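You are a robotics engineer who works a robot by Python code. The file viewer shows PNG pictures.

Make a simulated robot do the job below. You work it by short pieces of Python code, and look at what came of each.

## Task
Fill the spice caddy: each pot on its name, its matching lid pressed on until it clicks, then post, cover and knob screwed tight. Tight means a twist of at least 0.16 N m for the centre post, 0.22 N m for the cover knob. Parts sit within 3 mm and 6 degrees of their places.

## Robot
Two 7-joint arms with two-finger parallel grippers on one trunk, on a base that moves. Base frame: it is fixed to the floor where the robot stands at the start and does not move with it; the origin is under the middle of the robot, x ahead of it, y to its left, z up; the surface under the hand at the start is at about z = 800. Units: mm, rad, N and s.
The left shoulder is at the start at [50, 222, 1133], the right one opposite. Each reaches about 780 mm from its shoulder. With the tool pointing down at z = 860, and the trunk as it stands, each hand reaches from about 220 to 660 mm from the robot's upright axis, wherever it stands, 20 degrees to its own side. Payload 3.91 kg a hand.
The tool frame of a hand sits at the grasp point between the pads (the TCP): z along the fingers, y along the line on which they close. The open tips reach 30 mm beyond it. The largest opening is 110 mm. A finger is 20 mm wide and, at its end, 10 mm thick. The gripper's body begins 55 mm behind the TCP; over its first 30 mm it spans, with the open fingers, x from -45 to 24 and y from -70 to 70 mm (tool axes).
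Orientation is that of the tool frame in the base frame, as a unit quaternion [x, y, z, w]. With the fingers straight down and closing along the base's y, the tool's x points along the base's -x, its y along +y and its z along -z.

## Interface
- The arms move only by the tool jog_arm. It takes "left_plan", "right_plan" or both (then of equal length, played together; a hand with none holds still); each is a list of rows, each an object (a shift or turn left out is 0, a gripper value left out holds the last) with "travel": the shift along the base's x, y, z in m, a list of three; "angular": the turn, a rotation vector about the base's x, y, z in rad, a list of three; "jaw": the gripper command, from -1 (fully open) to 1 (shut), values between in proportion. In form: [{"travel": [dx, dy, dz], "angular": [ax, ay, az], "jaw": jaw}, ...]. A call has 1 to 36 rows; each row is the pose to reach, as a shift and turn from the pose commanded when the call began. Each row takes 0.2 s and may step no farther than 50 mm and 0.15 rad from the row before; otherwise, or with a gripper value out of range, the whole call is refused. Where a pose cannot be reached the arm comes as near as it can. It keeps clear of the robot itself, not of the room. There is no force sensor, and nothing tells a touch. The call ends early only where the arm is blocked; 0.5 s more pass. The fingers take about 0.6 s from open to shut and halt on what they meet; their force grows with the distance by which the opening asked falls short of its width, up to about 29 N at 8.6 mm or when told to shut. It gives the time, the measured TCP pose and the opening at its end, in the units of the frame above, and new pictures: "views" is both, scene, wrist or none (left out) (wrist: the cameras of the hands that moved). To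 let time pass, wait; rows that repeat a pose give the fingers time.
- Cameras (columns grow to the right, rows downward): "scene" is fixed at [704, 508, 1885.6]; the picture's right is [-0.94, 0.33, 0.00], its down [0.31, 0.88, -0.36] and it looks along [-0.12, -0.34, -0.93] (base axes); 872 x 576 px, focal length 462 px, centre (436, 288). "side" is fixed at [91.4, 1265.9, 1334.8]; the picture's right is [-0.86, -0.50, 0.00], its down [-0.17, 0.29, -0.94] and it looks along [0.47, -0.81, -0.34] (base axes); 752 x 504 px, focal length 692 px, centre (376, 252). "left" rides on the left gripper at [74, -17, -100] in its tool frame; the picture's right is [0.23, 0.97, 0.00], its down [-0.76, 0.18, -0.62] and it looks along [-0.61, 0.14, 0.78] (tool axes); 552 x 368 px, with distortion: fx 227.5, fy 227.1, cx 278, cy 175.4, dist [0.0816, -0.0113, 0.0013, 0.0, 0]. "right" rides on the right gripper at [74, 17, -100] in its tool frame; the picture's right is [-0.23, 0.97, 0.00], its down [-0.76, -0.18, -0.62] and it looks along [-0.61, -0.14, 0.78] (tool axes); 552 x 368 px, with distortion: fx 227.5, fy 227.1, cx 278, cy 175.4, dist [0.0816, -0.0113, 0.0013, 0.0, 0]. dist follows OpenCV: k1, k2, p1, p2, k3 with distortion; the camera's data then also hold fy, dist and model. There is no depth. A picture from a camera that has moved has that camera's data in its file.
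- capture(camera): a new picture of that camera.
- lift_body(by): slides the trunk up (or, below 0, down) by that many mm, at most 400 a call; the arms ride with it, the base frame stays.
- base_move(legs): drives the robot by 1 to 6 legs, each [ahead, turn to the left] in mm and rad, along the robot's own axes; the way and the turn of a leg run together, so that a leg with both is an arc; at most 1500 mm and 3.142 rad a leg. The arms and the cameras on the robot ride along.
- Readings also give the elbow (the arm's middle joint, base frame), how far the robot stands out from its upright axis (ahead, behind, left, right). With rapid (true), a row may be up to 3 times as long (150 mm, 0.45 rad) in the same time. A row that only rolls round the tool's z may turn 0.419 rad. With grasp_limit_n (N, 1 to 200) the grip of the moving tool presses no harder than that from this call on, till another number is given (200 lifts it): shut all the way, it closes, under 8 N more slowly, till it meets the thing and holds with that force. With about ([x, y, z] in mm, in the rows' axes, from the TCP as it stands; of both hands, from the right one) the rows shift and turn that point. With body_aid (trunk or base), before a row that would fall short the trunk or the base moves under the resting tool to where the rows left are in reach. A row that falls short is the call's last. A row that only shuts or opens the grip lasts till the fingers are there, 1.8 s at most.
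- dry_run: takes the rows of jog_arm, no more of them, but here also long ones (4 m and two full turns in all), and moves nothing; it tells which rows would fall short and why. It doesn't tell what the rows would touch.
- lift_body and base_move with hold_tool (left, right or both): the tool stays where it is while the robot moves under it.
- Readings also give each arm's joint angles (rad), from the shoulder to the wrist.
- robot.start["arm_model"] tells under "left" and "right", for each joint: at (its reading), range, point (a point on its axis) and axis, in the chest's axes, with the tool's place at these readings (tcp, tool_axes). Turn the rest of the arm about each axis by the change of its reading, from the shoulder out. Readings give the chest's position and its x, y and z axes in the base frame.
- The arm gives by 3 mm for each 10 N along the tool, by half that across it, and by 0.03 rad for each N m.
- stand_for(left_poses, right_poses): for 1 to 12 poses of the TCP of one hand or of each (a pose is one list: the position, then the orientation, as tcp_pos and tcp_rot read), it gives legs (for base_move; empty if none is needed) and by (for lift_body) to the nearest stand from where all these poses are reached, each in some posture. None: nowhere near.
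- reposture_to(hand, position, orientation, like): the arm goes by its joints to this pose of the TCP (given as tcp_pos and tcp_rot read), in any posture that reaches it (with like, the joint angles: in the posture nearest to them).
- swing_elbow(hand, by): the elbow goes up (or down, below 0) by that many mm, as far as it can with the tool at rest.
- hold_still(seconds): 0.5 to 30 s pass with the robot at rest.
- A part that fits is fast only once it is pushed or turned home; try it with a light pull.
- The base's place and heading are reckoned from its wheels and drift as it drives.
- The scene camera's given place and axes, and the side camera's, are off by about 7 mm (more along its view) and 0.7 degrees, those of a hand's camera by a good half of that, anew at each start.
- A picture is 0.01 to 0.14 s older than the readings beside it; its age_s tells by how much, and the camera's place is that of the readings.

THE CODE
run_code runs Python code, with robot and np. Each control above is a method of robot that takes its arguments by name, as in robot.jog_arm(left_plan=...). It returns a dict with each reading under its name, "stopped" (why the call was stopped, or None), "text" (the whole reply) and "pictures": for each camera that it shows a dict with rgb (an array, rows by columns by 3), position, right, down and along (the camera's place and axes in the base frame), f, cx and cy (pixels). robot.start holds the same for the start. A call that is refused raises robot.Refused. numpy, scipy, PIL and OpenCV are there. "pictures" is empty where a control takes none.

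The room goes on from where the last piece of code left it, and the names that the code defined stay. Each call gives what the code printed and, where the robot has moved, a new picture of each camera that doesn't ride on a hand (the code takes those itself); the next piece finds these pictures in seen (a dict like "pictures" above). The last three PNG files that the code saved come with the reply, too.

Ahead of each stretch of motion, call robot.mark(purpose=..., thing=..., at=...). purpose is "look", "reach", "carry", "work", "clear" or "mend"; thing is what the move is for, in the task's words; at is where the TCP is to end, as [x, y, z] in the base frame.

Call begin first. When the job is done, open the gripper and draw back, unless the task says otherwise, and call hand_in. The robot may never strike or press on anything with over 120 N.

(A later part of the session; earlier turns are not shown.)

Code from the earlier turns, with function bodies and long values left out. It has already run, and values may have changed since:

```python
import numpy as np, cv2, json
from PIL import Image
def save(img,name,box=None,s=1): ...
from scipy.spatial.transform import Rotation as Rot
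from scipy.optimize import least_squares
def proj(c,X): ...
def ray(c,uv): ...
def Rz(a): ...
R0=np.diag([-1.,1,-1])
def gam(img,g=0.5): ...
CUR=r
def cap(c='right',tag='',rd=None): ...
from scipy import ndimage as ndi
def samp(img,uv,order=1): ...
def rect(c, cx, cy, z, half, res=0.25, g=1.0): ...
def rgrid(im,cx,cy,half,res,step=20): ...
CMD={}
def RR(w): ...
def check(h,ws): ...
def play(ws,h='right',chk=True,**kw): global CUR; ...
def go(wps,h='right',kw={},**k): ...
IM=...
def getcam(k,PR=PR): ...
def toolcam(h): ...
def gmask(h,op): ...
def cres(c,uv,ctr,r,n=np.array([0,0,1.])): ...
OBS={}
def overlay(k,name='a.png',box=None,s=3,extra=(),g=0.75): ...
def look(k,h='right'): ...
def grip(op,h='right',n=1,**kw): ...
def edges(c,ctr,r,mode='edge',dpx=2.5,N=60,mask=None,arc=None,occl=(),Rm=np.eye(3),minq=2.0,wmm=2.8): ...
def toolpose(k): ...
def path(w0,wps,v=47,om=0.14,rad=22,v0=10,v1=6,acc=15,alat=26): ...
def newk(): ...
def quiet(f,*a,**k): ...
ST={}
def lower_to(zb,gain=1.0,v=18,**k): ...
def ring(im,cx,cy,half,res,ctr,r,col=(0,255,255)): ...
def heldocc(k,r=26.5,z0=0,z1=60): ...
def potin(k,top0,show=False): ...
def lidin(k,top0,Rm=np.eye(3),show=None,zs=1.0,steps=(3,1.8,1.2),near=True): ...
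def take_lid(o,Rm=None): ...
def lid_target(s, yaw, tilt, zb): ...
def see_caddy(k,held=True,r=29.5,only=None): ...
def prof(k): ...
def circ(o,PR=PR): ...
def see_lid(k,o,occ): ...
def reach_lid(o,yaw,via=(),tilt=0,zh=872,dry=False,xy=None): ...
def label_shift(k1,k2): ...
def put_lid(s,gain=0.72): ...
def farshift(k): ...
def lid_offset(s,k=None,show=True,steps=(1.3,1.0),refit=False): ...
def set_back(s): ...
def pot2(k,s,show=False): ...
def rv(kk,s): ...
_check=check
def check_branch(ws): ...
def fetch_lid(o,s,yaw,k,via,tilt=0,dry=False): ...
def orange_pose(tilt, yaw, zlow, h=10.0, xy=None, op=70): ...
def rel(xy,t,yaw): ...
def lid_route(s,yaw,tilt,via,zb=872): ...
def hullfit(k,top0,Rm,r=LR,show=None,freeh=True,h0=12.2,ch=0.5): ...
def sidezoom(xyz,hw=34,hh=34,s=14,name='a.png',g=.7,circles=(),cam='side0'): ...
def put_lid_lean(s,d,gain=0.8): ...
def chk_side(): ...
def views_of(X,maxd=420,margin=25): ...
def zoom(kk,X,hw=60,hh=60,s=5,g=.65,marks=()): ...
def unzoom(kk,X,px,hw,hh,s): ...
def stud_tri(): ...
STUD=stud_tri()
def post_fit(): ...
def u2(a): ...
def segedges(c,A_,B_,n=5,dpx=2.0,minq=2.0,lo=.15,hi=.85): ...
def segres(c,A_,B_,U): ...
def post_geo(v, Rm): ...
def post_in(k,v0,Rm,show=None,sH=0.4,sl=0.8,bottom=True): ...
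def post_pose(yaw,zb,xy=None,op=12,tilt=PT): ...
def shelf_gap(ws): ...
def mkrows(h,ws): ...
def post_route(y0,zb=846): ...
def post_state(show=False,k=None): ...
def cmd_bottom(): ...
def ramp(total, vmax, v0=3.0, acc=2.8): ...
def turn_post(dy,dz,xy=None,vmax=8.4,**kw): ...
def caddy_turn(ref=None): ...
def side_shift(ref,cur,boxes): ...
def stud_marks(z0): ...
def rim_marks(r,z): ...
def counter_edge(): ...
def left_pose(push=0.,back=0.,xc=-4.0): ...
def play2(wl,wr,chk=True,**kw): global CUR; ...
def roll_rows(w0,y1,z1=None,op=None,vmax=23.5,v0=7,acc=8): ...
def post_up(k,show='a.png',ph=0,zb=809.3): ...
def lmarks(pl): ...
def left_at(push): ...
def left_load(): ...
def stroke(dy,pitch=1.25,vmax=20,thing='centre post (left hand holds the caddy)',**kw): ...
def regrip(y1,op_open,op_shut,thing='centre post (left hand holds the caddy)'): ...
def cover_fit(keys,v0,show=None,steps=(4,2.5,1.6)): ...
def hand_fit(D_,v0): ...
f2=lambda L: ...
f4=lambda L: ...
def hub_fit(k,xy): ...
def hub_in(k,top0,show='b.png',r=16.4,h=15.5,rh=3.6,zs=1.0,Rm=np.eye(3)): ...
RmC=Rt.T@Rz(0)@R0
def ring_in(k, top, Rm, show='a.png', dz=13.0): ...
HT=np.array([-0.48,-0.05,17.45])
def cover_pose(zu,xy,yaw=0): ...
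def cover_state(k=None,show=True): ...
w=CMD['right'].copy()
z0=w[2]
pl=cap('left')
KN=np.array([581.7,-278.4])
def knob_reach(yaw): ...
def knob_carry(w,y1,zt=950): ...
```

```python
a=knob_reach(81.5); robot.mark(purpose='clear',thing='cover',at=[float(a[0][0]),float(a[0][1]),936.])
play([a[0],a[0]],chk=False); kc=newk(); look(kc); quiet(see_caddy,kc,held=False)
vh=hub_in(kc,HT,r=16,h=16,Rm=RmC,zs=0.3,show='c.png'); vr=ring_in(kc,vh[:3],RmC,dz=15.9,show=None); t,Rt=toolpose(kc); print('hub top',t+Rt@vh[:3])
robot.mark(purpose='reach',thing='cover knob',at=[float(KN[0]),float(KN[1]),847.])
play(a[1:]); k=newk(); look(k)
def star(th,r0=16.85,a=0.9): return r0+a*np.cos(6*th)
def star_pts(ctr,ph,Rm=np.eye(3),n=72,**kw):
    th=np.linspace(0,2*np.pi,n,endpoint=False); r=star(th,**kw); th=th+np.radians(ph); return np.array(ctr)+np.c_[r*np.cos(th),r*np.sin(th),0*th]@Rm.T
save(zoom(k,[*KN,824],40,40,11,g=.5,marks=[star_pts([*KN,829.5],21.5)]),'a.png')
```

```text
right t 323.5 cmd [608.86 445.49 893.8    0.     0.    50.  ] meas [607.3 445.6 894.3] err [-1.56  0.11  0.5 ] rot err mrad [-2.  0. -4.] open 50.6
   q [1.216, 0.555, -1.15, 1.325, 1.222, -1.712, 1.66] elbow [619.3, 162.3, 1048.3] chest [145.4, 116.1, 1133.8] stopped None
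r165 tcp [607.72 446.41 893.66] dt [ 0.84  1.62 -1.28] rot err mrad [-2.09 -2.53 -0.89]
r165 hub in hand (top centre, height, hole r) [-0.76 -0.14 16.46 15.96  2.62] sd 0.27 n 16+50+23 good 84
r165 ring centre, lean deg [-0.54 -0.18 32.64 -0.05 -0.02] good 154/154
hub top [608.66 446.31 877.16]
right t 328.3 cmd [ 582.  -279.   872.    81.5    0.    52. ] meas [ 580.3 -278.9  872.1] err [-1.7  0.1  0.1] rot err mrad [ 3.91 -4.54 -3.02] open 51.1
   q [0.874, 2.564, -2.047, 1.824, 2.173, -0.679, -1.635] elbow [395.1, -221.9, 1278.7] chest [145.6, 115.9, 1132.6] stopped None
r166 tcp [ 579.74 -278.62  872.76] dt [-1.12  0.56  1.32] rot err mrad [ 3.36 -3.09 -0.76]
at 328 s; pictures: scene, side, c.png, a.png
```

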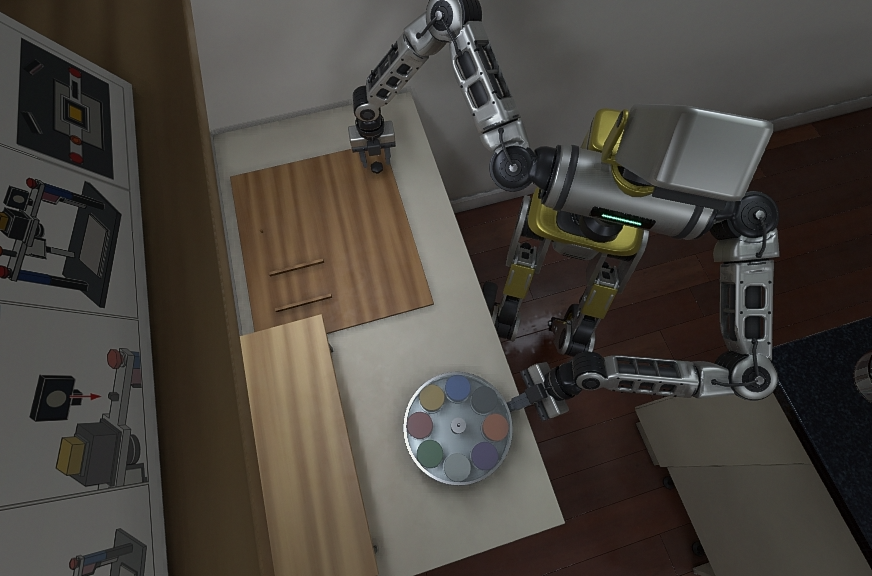

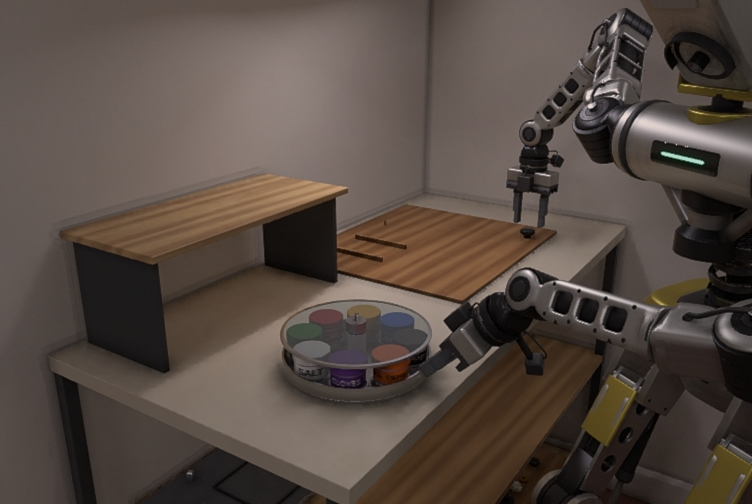

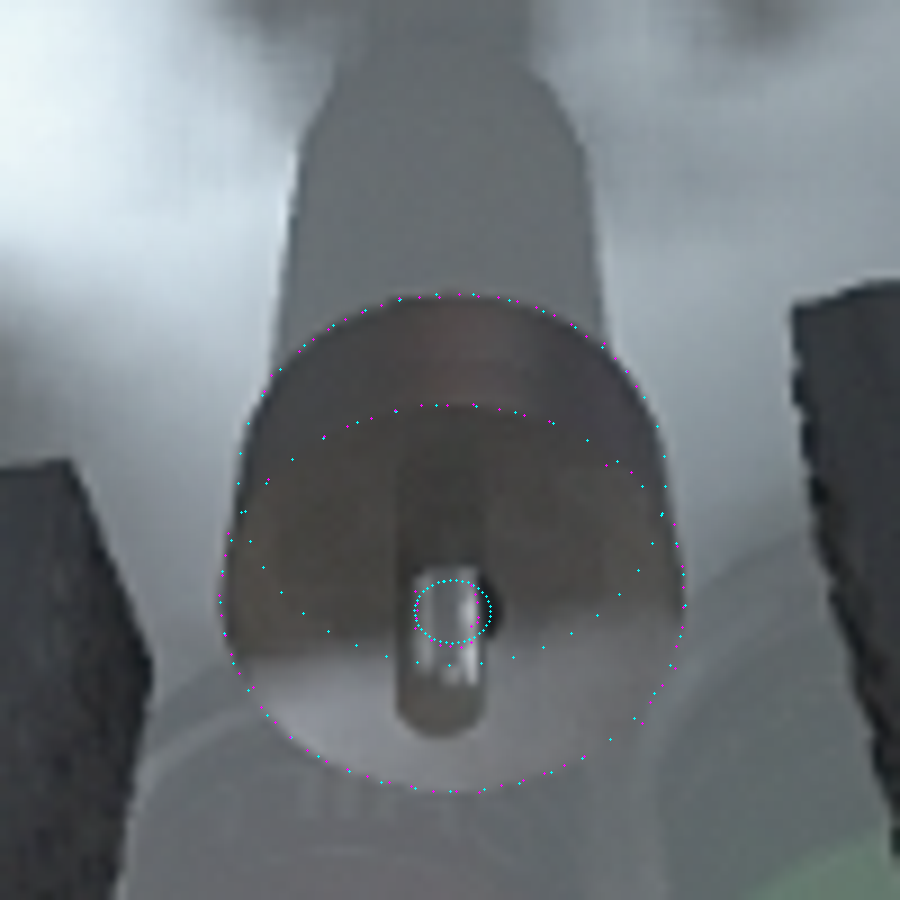

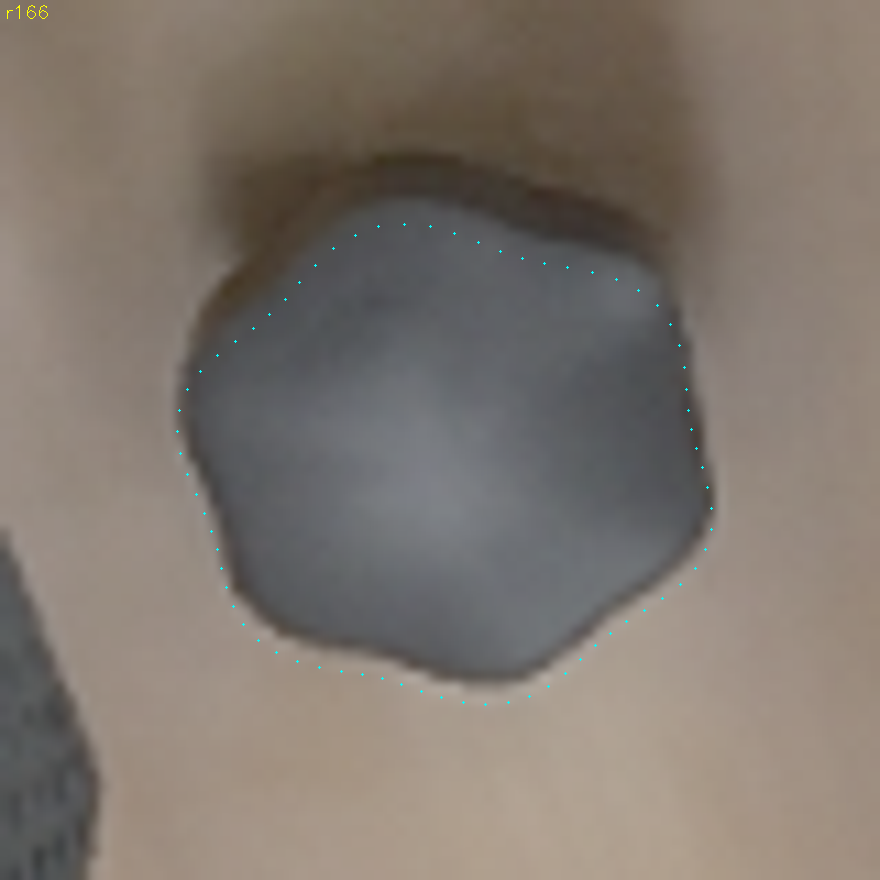

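```python
def star_edges(c,ctr,ph,r0,a,dpx,Rm=np.eye(3),mask=None,n=96,arc=None):
    X=star_pts(ctr,ph,Rm,n=n,r0=r0,a=a); u=proj(c,X); tg=np.roll(u,-1,0)-np.roll(u,1,0); tg/=np.linalg.norm(tg,axis=1,keepdims=True); nr=np.c_[tg[:,1],-tg[:,0]]
    ok=(u[:,0]>7)&(u[:,0]<545)&(u[:,1]>7)&(u[:,1]<360)
    if mask is not None: ok&=mask[np.clip(u[:,1].astype(int),0,367),np.clip(u[:,0].astype(int),0,551)]==0
    if arc is not None:
        d=(c['position']-ctr)@Rm; loc=(X-ctr)@Rm; cs_=(loc[:,:2]@d[:2])/np.linalg.norm(loc[:,:2],axis=1)/np.linalg.norm(d[:2]); ok&=(cs_>=arc[0])&(cs_<=arc[1])
    u,nr,tg=u[ok],nr[ok],tg[ok]
    if not len(u): return u
    ss=np.arange(-6,6.01,.1); pf=np.mean([samp(c['rgb'],u[:,None]+nr[:,None]*ss[None,:,None]+tg[:,None]*w_) for w_ in(-.7,0,.7)],0)
    sc=np.linalg.norm(ndi.gaussian_filter1d(pf,5,axis=1,order=1),axis=2)*10; win=abs(ss)<=dpx; j=sc[:,win].argmax(1); g_=(j>0)&(j<win.sum()-1)&(sc[:,win].max(1)>2.5)
    return (u+nr*ss[win][j][:,None])[g_]
def star_res(c,U,ctr,ph,r0,a,Rm=np.eye(3)):
    d=ray(c,U); n=Rm[:,2]; s=((ctr-c['position'])@n)/(d@n); L=(c['position']+d*s[:,None]-ctr)@Rm
    return (np.hypot(L[:,0],L[:,1])-star(np.arctan2(L[:,1],L[:,0])-np.radians(ph),r0,a))*c['f']/np.linalg.norm(ctr-c['position'])
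def knob_fit(keys,v):
    v=np.array(v,float); sh={q:np.zeros(2) for q in keys}
    for dpx in(3,2,1.3):
        Us={q:star_edges(getcam(q),v[:3]+np.r_[sh[q],0],v[3],v[4],v[5],dpx,mask=gmask('right',IM[q]['op']),arc=(-1,1 if dpx<2.5 else .3)) for q in keys}
        def f(x): return np.concatenate([star_res(getcam(q),Us[q],x[:3]+np.r_[x[6+2*i:8+2*i],0],x[3],x[4],x[5])*.5 for i,q in enumerate(keys)]+[x[6:]*.6])
        s=least_squares(f,np.r_[v,np.concatenate([sh[q] for q in keys])],loss='soft_l1',f_scale=.3); v=s.x[:6]; sh={q:s.x[6+2*i:8+2*i] for i,q in enumerate(keys)}
    print(v,{q:(len(Us[q]),sh[q].round(2)) for q in keys},s.fun.std()); return v,sh
vk,sh=knob_fit(['r48','r49','r80','r81','r107',k],[581.7,-278.6,828,21.5,16.85,.9])
save(zoom(k,[*KN,824],40,40,11,g=.5,marks=[star_pts(vk[:3]+np.r_[sh[k],0],vk[3],r0=vk[4],a=vk[5]),star_pts(vk[:3]+np.r_[sh[k],-8],vk[3],r0=vk[4],a=vk[5])]),'a.png')
```

```text
[ 581.93 -278.7   828.87   20.87   16.96    0.84] {'r48': (90, array([0.06, 0.09])), 'r49': (93, array([0.28, 0.24])), 'r80': (92, array([0.07, 0.07])), 'r81': (87, array([-0.28, -0.42])), 'r107': (56, array([0.36, 0.49])), 'r166': (94, array([-0.78, -0.71]))} 0.0917436446642245
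at 328 s; pictures: a.png
```

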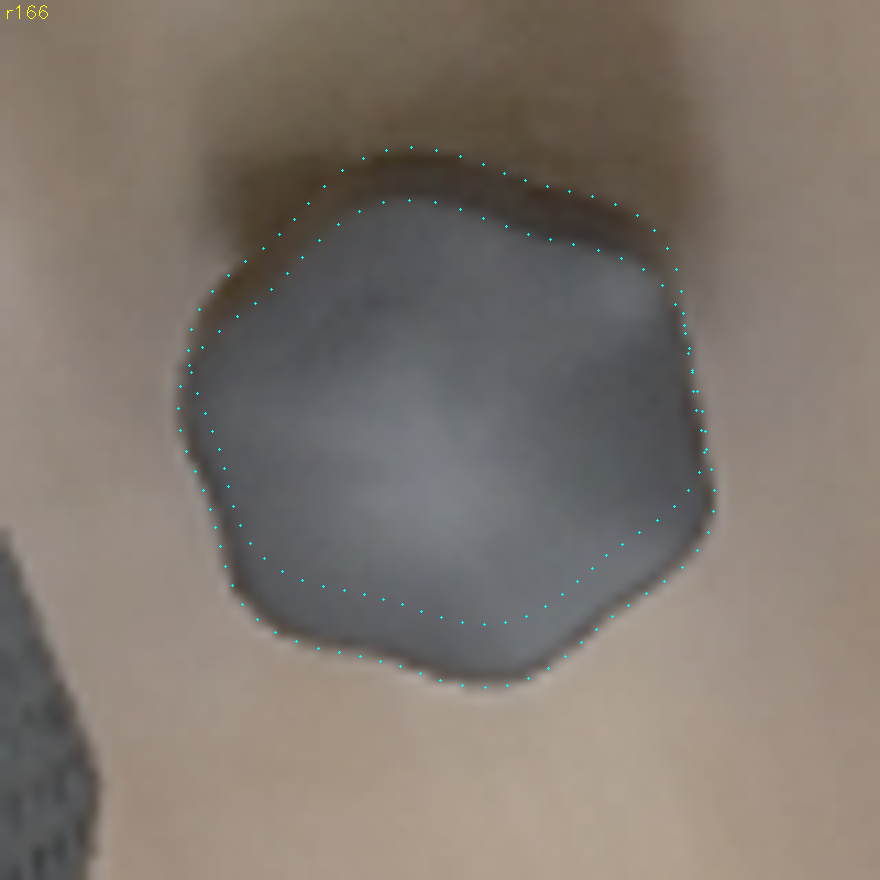

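```python
g=np.array([582.9,-279.5,846.5,80.9,0,47]); mid=g.copy(); mid[2]+=13
go([mid,g],v=20,rad=8,v1=4); k=newk(); look(k)
def knob_in(k,top0,ph0=0,Rm=np.eye(3),show='a.png',zs=0.5,lean=False):
    c=dict(toolcam('right'),rgb=IM[k]['rgb']); m=gmask('right',IM[k]['op']); v=np.r_[top0,ph0,0,0]; G=lambda v:Rm@Rot.from_rotvec(np.radians([v[4],v[5],0])).as_matrix()
    for dpx in(4,2.5,1.3):
        U=star_edges(c,v[:3],v[3],vk[4],vk[5],dpx,G(v),m)
        s=least_squares(lambda x:np.r_[star_res(c,U,x[:3],x[3],vk[4],vk[5],G(x)),(x[2]-top0[2])*zs,x[4:6]*(0.1 if lean else 10)],v,loss='cauchy',f_scale=.4); v=s.x
    e=s.fun[:-3]; print(k,'knob in hand (top centre, phase, lean)',v,'sd %.2f good %d/%d'%(np.sqrt(np.mean(e[abs(e)<1]**2)),(abs(e)<1).sum(),len(e)))
    if show:
        box=(230,80,330,195); im=np.array(Image.fromarray(gam(c['rgb'],.55)).crop(box).resize((800,920),Image.BICUBIC))
        for u in (proj(c,star_pts(v[:3],v[3],G(v),r0=vk[4],a=vk[5]))-box[:2])*8-.5: cv2.circle(im,(int(round(u[0])),int(round(u[1]))),1,(0,255,255),-1)
        for u in (U-box[:2])*8-.5: cv2.circle(im,(int(round(u[0])),int(round(u[1]))),1,(255,0,255),-1)
        save(im,show)
    return v
t,Rt=toolpose(k); k0=Rt.T@(vk[:3]-t); print('expected',k0); vn=knob_in(k,k0)
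```

```text
right t 329.3 cmd [ 582.9 -279.5  846.5   80.9    0.    47. ] meas [ 582.2 -279.6  848.2] err [-0.7 -0.1  1.7] rot err mrad [ 2.6  -3.05 -1.23] open 46.4
   q [0.89, 2.489, -2.114, 1.794, 2.187, -0.604, -1.63] elbow [414.2, -228.9, 1267.5] chest [145.6, 116.0, 1132.3] stopped None
r167 tcp [ 582.16 -279.67  847.85] dt [-0.07 -0.15 -0.7 ] rot err mrad [ 3.27 -6.01 -0.98]
expected [-0.84  0.48 18.98]
r167 knob in hand (top centre, phase, lean) [ 0.63  0.31 18.12 -0.23 -0.01  0.  ] sd 0.16 good 93/94
at 329 s; pictures: scene, side, a.png
```

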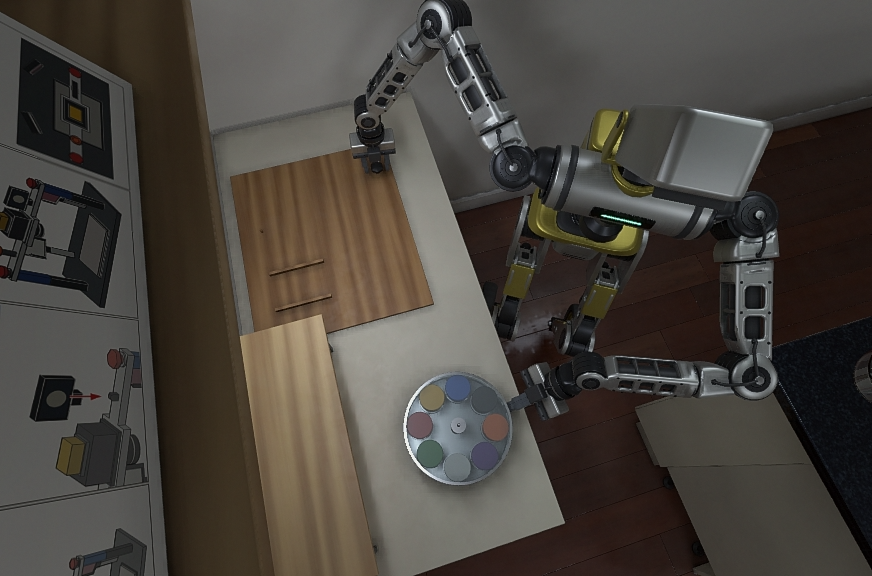

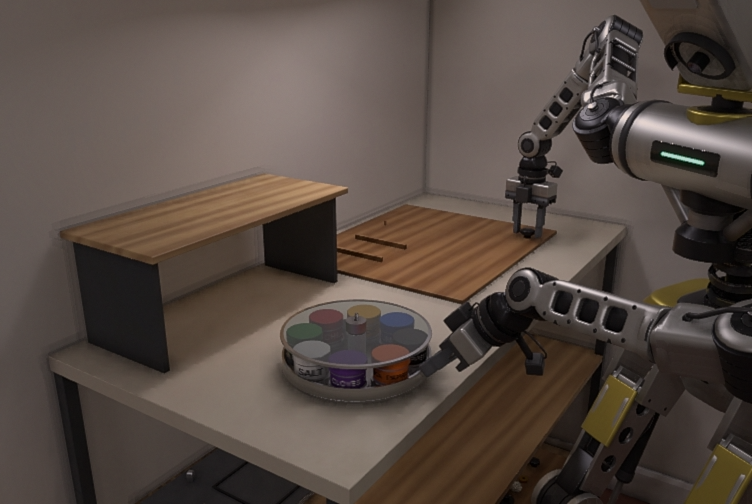

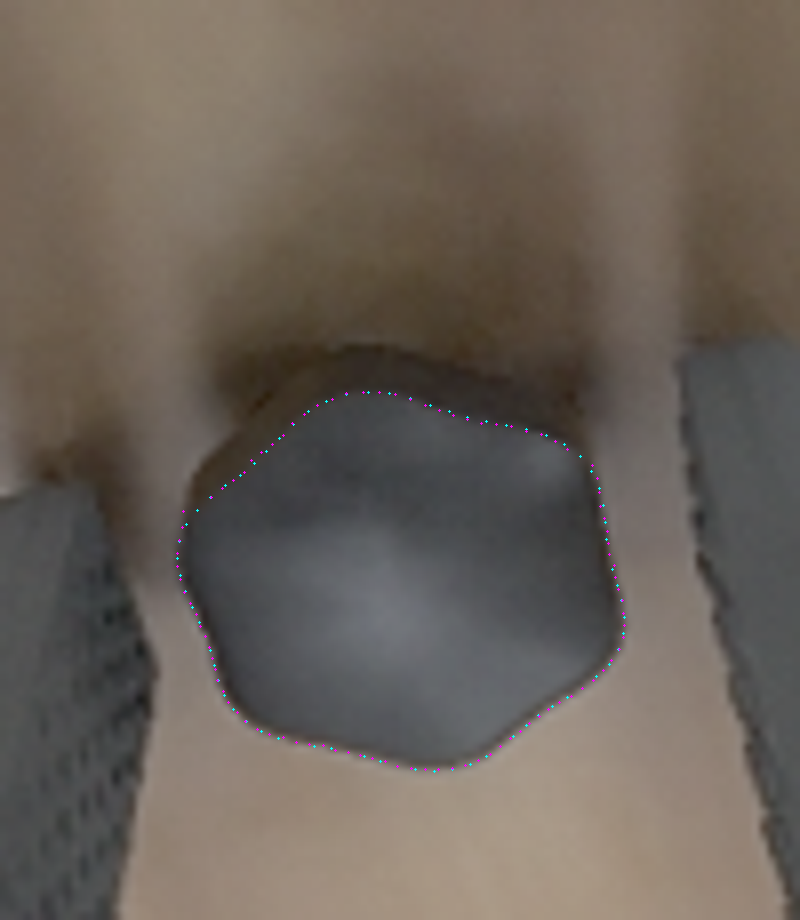

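```python
grip(27); k=newk(); look(k); t,Rt=toolpose(k); RmK=Rt.T@Rz(np.radians(CMD['right'][3]))@R0
vn=knob_in(k,np.array([0.5,0,18.3]),Rm=RmK,lean=True,show='b.png'); KH=828.87-809.6
KT=np.array([vn[0],0,vn[2]]); KB=KT+RmK[:,2]*KH; print('knob foot in tool',KB)
def knob_carry(w,y1,zt):
    we=np.r_[0,0,0,y1,0,w[5]]; we[:3]=np.r_[STUD[:2]+[.9,-.4],zt]-RR(we)@KB
    V=[np.array([685,-70,872.]),np.array([640,215,925.]),we[:3]]; L=[w[:2]]+[q[:2] for q in V]; f=np.cumsum([np.linalg.norm(L[i+1]-L[i]) for i in range(len(L)-1)]); f/=f[-1]
    return path(w,[[w[0],w[1],870,*w[3:]]]+[[*q,w[3]+(y1-w[3])*g_,0,w[5]] for q,g_ in zip(V,f)],rad=[10,130,120,20],acc=12,v0=6,v1=4,v=45,om=0.146)
ws=knob_carry(CMD['right'],240,908); e=ws[-1].copy(); e[2]=915
tx=check('right',ws+[e]); print(len(ws),tx,'shelf gap %.0f'%shelf_gap(ws),[(int(q[1]),int(q[2]-KB[2])) for q in ws[-10:]])
if tx=='every row is in reach' and abs(CUR['right_opening']-32)<2:
    robot.mark(purpose='carry',thing='cover knob',at=[float(x) for x in e[:3]]); play(ws); k=newk(); look(k); see_caddy(k,held=False)
    vn=knob_in(k,KT,Rm=RmK,lean=True,show='b.png'); t,Rt=toolpose(k); print('foot',t+Rt@KB)
    overlay(k,'a.png',(140,20,420,230),4,extra=[(np.r_[STUD[:2],889],3),(np.r_[608.5,446.3,877],16)])
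```

```text
right t 329.9 cmd [ 582.9 -279.5  846.5   80.9    0.    27. ] meas [ 582.1 -278.9  846.9] err [-0.8  0.6  0.4] rot err mrad [ 2.37 -5.87 -1.23] open 35.0
   q [0.89, 2.491, -2.115, 1.794, 2.185, -0.602, -1.63] elbow [414.2, -228.9, 1267.5] chest [145.6, 116.0, 1132.3] stopped None
r168 tcp [ 581.65 -278.76  846.84] dt [-0.91  0.28 -0.11] rot err mrad [ 2.45 -4.02 -0.44]
r168 knob in hand (top centre, phase, lean) [ 0.67  0.11 17.29 -0.02 -0.57  0.4 ] sd 0.17 good 69/69
knob foot in tool [ 0.73  0.07 36.56]
24 every row is in reach shelf gap 49 [(177, 880), (215, 885), (254, 890), (293, 894), (332, 898), (369, 901), (399, 904), (422, 906), (437, 907), (444, 908)]
at 330 s; pictures: scene, side, b.png
```

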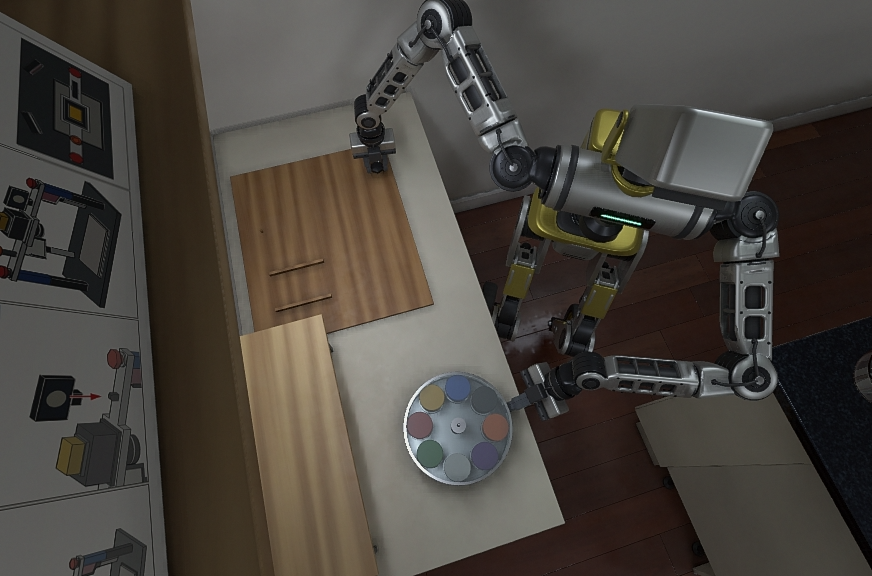

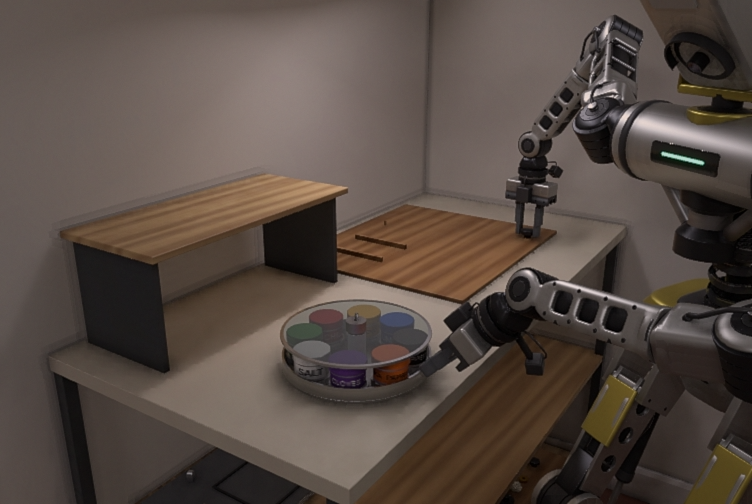

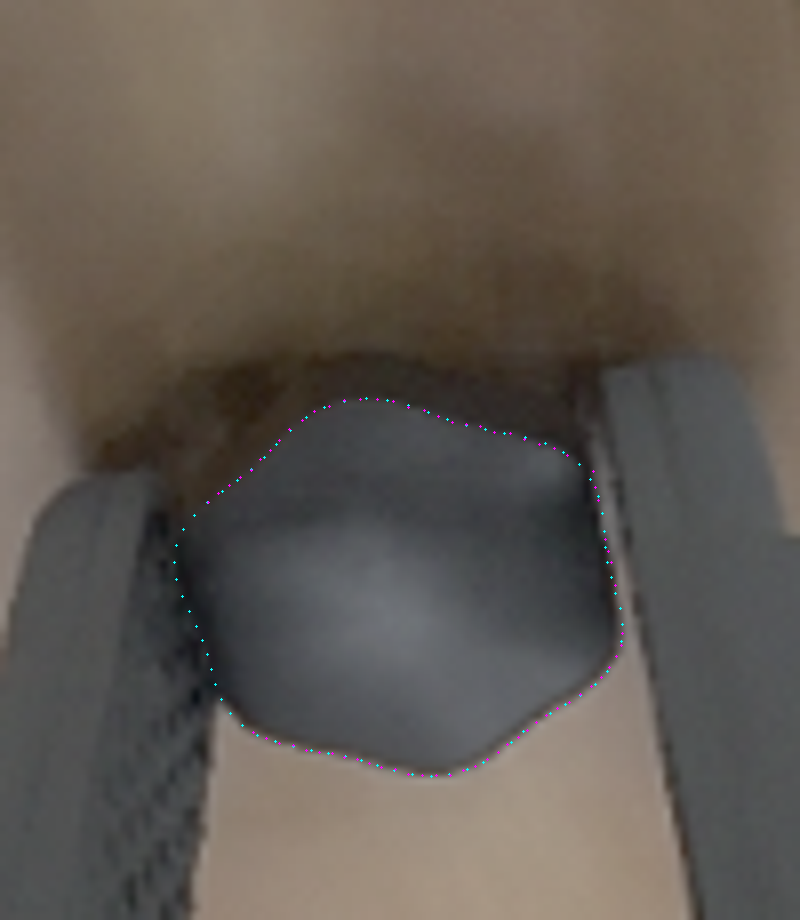

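```python
robot.mark(purpose='carry',thing='cover knob',at=[float(x) for x in e[:3]]); play(ws); k=newk(); look(k); see_caddy(k,held=False)
vn=knob_in(k,KT,Rm=RmK,lean=True,show='b.png'); t,Rt=toolpose(k); print('foot',t+Rt@KB)
overlay(k,'a.png',(140,20,420,230),4,extra=[(np.r_[STUD[:2],889],3),(np.r_[608.5,446.3,877],16)]);
```

```text
right t 335.1 cmd [608.34 444.79 944.56 240.     0.    27.  ] meas [606.6 445.5 946.4] err [-1.74  0.71  1.84] rot err mrad [-0.73 -2.73  1.76] open 35.0
   q [1.293, 0.555, -1.101, 1.354, 1.26, -1.824, -2.513] elbow [619.1, 163.8, 1069.3] chest [144.3, 116.1, 1134.6] stopped None
r169 tcp [606.62 444.93 946.41] dt [ 0.05 -1.13  0.03] rot err mrad [ 1.93 -3.17  2.21]
r169 on_turmeric d [0.75 0.34] r 28.35 sd 0.10 n 25/25 
r169 on_chilli d [1.23 0.43] r 27.93 sd 0.24 n 37/38 
r169 on_salt d [1.04 0.53] r 28.35 sd 0.24 n 15/15 DROPPED
r169 on_cloves d [0.11 0.8 ] r 28.10 sd 0.32 n 38/39 
r169 on_paprika d [ 0.57 -0.19] r 28.35 sd 0.22 n 28/28 
r169 on_pepper d [0.8  0.31] r 28.35 sd 0.14 n 14/14 DROPPED
r169 on_cumin d [0.58 0.46] r 28.35 sd 0.10 n 20/20 
pose corr [-0.11  0.6   0.68 -0.01 -0.03  0.05]
r169 knob in hand (top centre, phase, lean) [ 0.88  0.02 16.94 -0.06 -0.84  1.  ] sd 0.21 good 61/62
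foot [606.42 445.05 909.72]
at 335 s; pictures: scene, side, b.png, a.png
```

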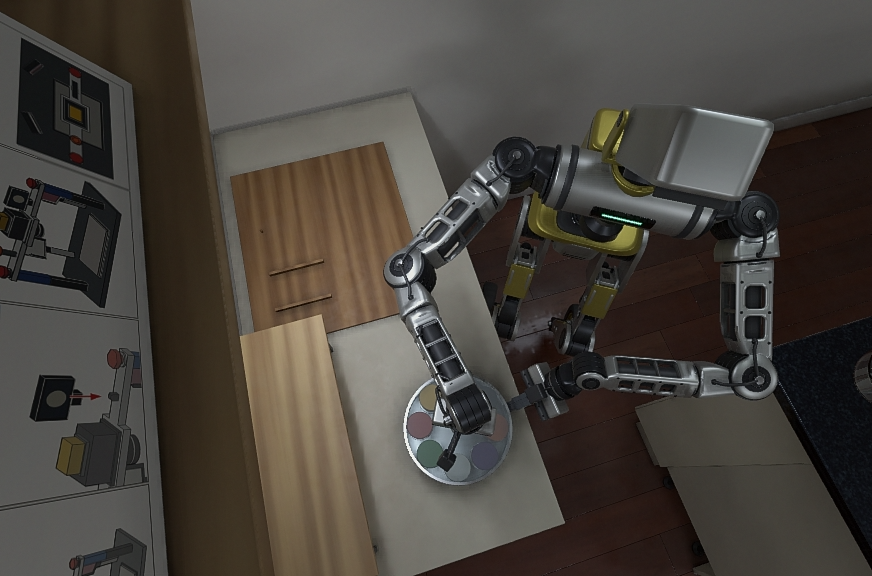

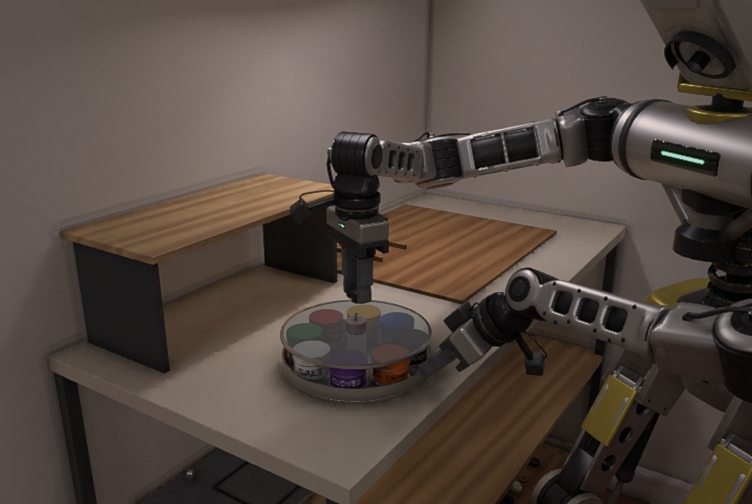

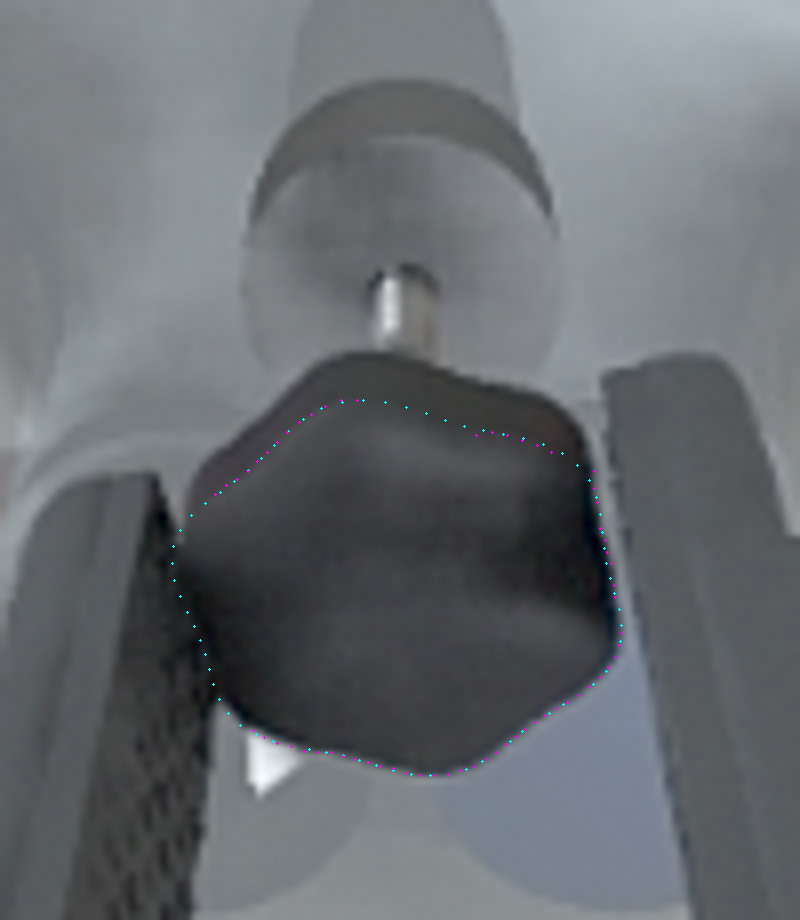

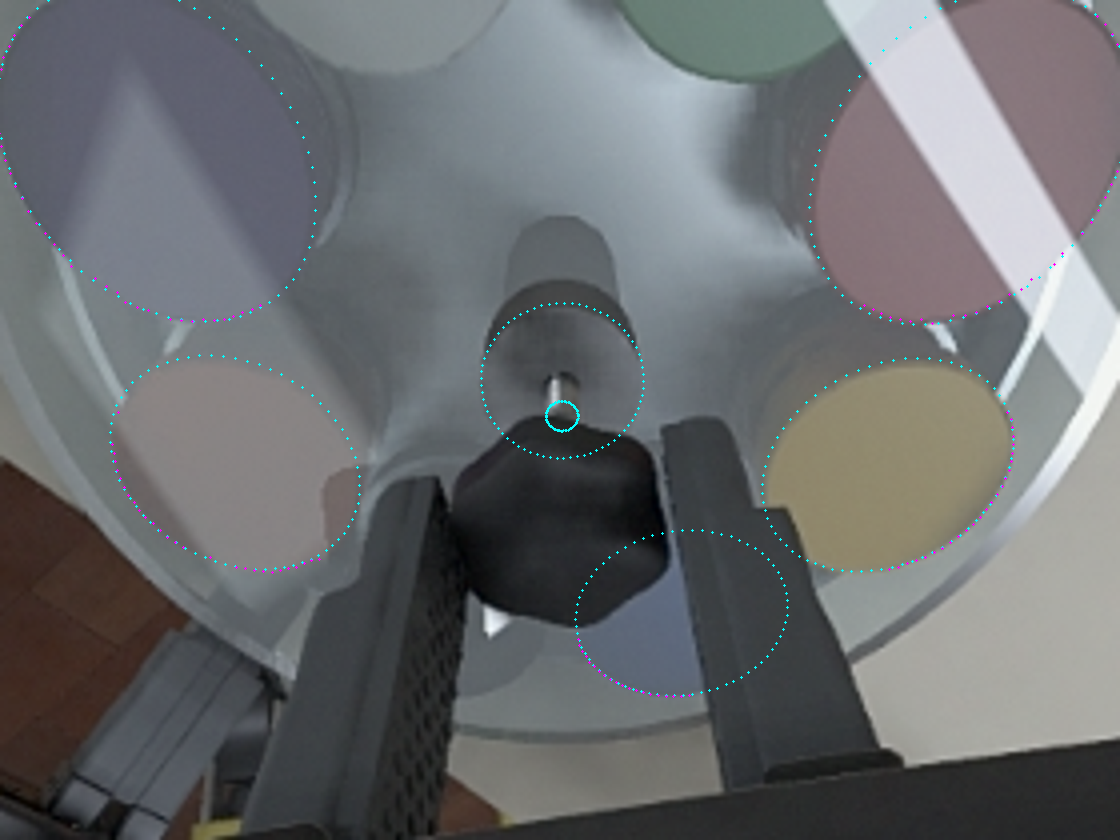

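```python
def hub_seen(k):
    cc=getcam(k); m=gmask('right',IM[k]['op']); n=np.array([0,0,1.]); x=STUD[:2].copy(); az=CMD['right'][3]+180
    for d in (2.5,1.3):
        u1=edges(cc,np.r_[x,877.0],16,'edge',dpx=d,N=30,mask=m,arc=(az-75,az+45)); u2=edges(cc,np.r_[x,861.0],16,'edge',dpx=d,N=24,mask=m,arc=(az-70,az+45))
        if len(u1)+len(u2)<12: return None
        x=least_squares(lambda y:np.r_[cres(cc,u1,np.r_[y,877.],16,n) if len(u1) else [],cres(cc,u2,np.r_[y,861.],16,n) if len(u2) else []],x,loss='cauchy',f_scale=.4).x
    return x
def knob_state(k=None,show=True,ph0=0):
    if k is None: k=newk(); look(k); quiet(see_caddy,k,held=False)
    t,Rt=toolpose(k); B=t+Rt@KB; v=knob_in(k,KT,ph0=ph0,Rm=RmK,lean=True,show='b.png' if show else None)
    ST.update(k=k,B=B,d=STUD[:2]-B[:2]); print('foot',B,'d',ST['d'],'hub seen at',hub_seen(k),'lids',sum(kk==k for kk,o in OBS),'lean mrad',1000*(Rt@RmK[:,2])[:2]); return k
knob_state(k,show=False); lower_to(892.3,gain=0.65); k=knob_state(); t,Rt=toolpose(k)
_=sidezoom(np.r_[STUD[:2],890],hw=26,hh=28,s=16,name='a.png',circles=[(np.r_[STUD[:2],889],3),(np.r_[STUD[:2],877],16),(t+Rt@KT,17.5),(t+Rt@KB,9.5)])
```

```text
r169 knob in hand (top centre, phase, lean) [ 0.88  0.02 16.94 -0.06 -0.84  1.  ] sd 0.21 good 61/62
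foot [606.42 445.05 909.72] d [1.45 0.74] hub seen at [607.84 445.89] lids 5 lean mrad [7.77 2.55]
right t 335.8 cmd [609.28 445.28 927.14 240.     0.    27.  ] meas [607.9 446.9 929.5] err [-1.38  1.62  2.36] rot err mrad [-0.73 -2.73  1.76] open 35.0
   q [1.262, 0.555, -1.112, 1.344, 1.241, -1.787, -2.522] elbow [613.2, 160.1, 1063.0] chest [144.3, 116.1, 1134.6] stopped None
r170 tcp [608.02 446.6  928.99] dt [ 0.24 -0.6  -1.02] rot err mrad [-0.38 -2.76  1.  ]
r170 knob in hand (top centre, phase, lean) [ 1.01  0.07 16.8   0.1  -0.41  0.92] sd 0.20 good 58/59
foot [607.43 446.34 892.9 ] d [ 0.44 -0.55] hub seen at [607.77 446.02] lids 5 lean mrad [7.01 0.24]
at 336 s; pictures: scene, side, b.png, a.png
```

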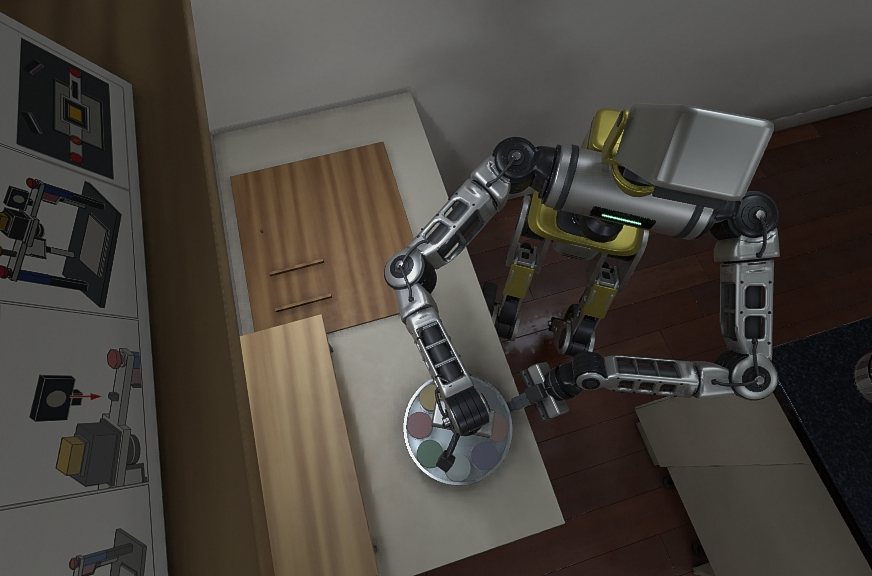

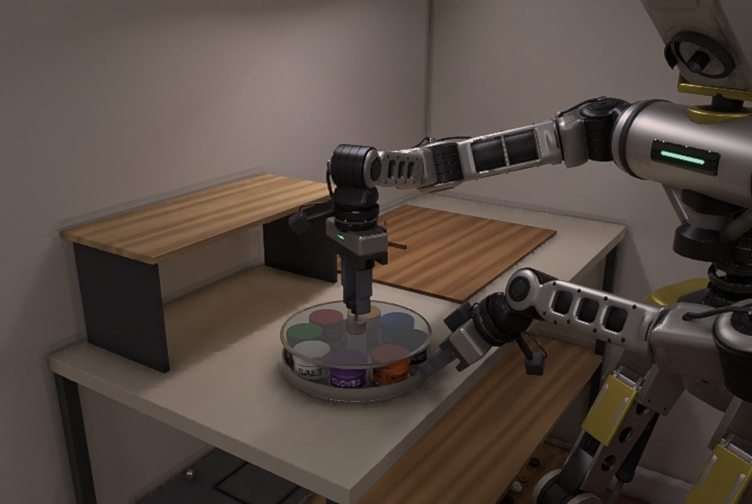

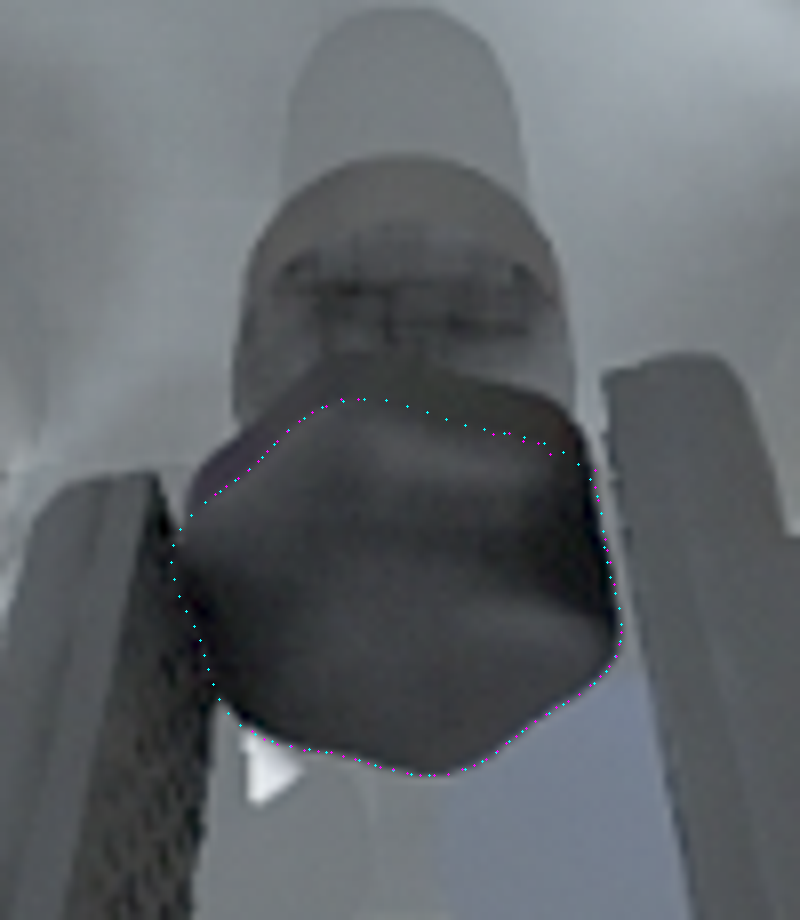

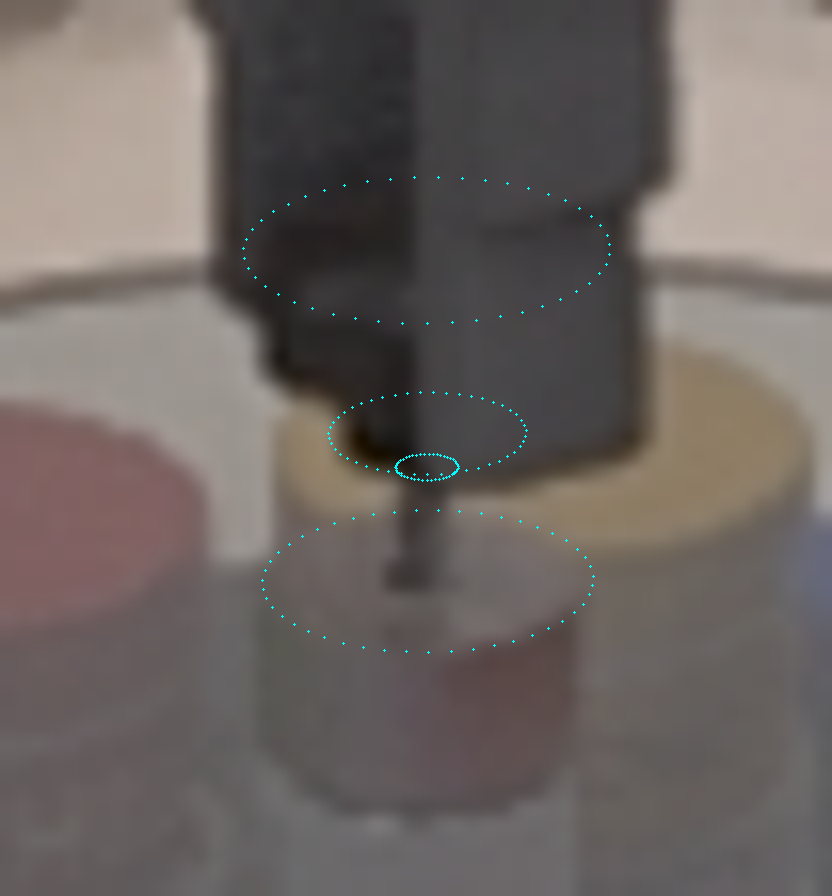

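```python
w=CMD['right'].copy(); w[:2]+=0.65*np.array([0.2,-0.65]); z0=w[2]
robot.mark(purpose='work',thing='cover knob (left hand holds the caddy)',at=[float(w[0]),float(w[1]),915.])
play([np.r_[w[:2],z0-e_,w[3:]] for e_ in (2,4.5,7.5,10)]); k=knob_state()
```

```text
right t 336.8 cmd [609.41 444.85 917.14 240.     0.    27.  ] meas [608.2 446.2 919.9] err [-1.21  1.35  2.76] rot err mrad [-0.73 -2.73  0.03] open 35.0
   q [1.244, 0.557, -1.115, 1.344, 1.232, -1.768, -2.524] elbow [614.3, 159.6, 1054.9] chest [144.4, 116.0, 1134.6] stopped None
r171 tcp [608.35 446.12 918.93] dt [ 0.3  -0.15 -1.94] rot err mrad [ 2.   -2.43  0.82]
r171 knob in hand (top centre, phase, lean) [ 1.    0.19 17.04 -0.24  0.43  0.42] sd 0.16 good 56/56
foot [607.91 445.91 882.37] d [-0.04 -0.12] hub seen at [607.61 445.84] lids 6 lean mrad [7.32 2.42]
at 337 s; pictures: scene, side, b.png
```

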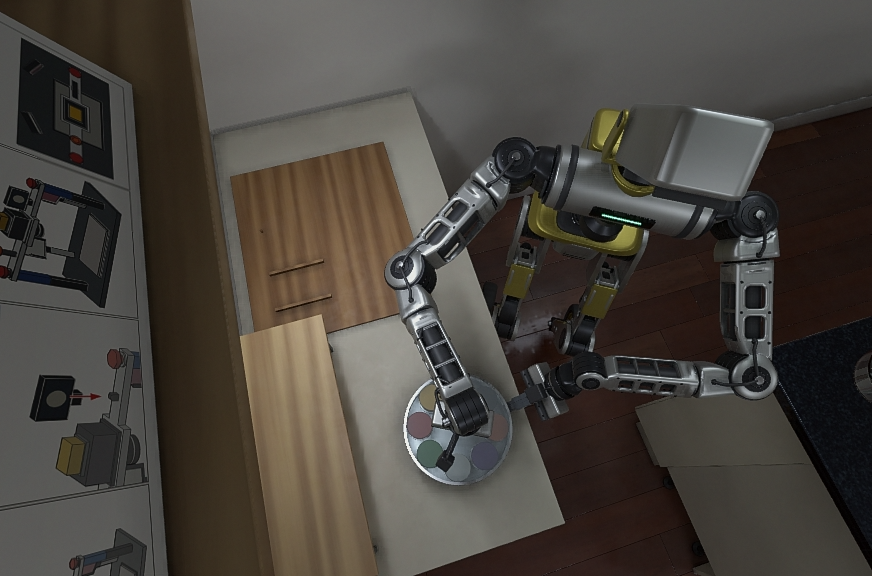

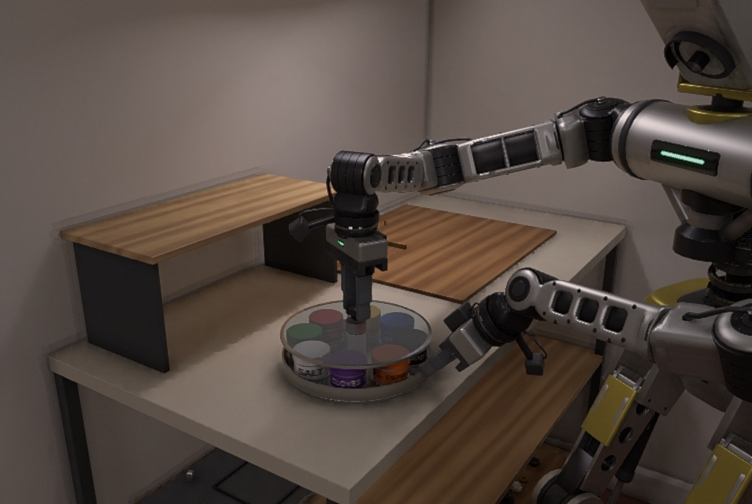

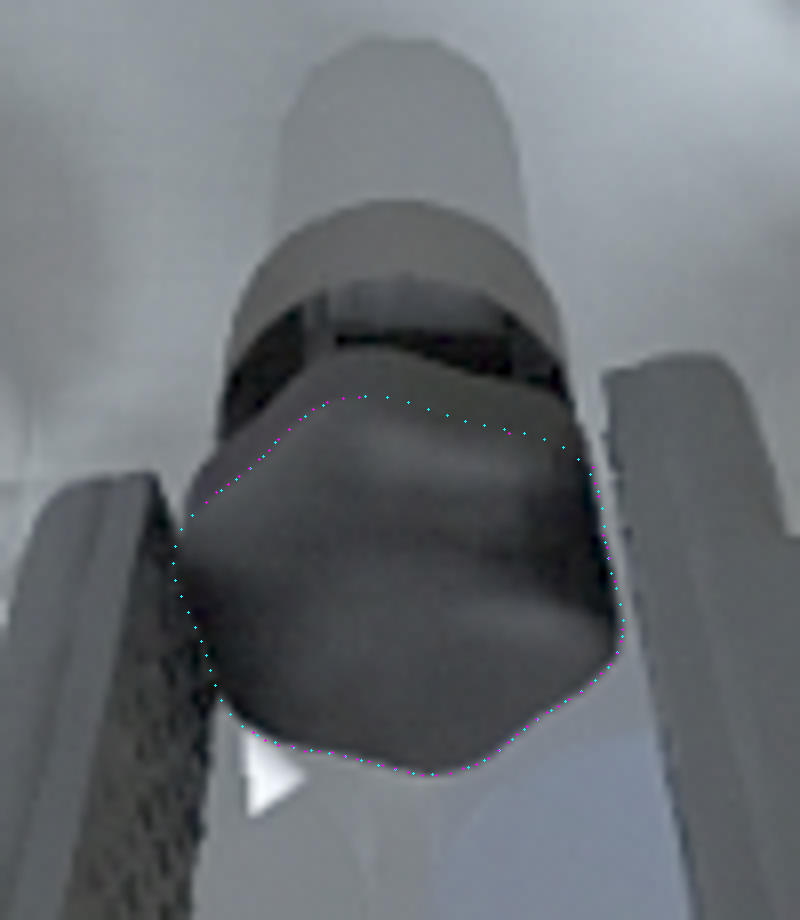

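```python
w=CMD['right'].copy(); z0=w[2]
play([np.r_[w[:2],z0-e_,w[3:]] for e_ in (2,4,5)]); k=knob_state(); left_load();
```

```text
right t 337.5 cmd [609.41 444.85 912.14 240.     0.    27.  ] meas [608.2 446.2 919.9] err [-1.21  1.35  7.76] rot err mrad [ 2.   -3.46 -2.71] open 35.0
   q [1.244, 0.557, -1.115, 1.342, 1.23, -1.766, -2.525] elbow [614.3, 159.6, 1054.9] chest [143.8, 115.6, 1134.7] stopped None
r172 tcp [608.31 446.16 918.9 ] dt [ 0.23 -0.09 -1.99] rot err mrad [ 3.7  -3.68  0.97]
r172 knob in hand (top centre, phase, lean) [ 0.97  0.19 17.15 -0.2   0.48  0.06] sd 0.19 good 55/56
foot [607.92 446.02 882.31] d [-0.06 -0.23] hub seen at [607.6  445.92] lids 6 lean mrad [8.67 4.14]
left error in tool axes [-1.1   0.1  -2.66] tcp [468.82 442.22 844.43] nominal touch [466.38 442.09 844.88]
at 338 s; pictures: scene, side, b.png
```

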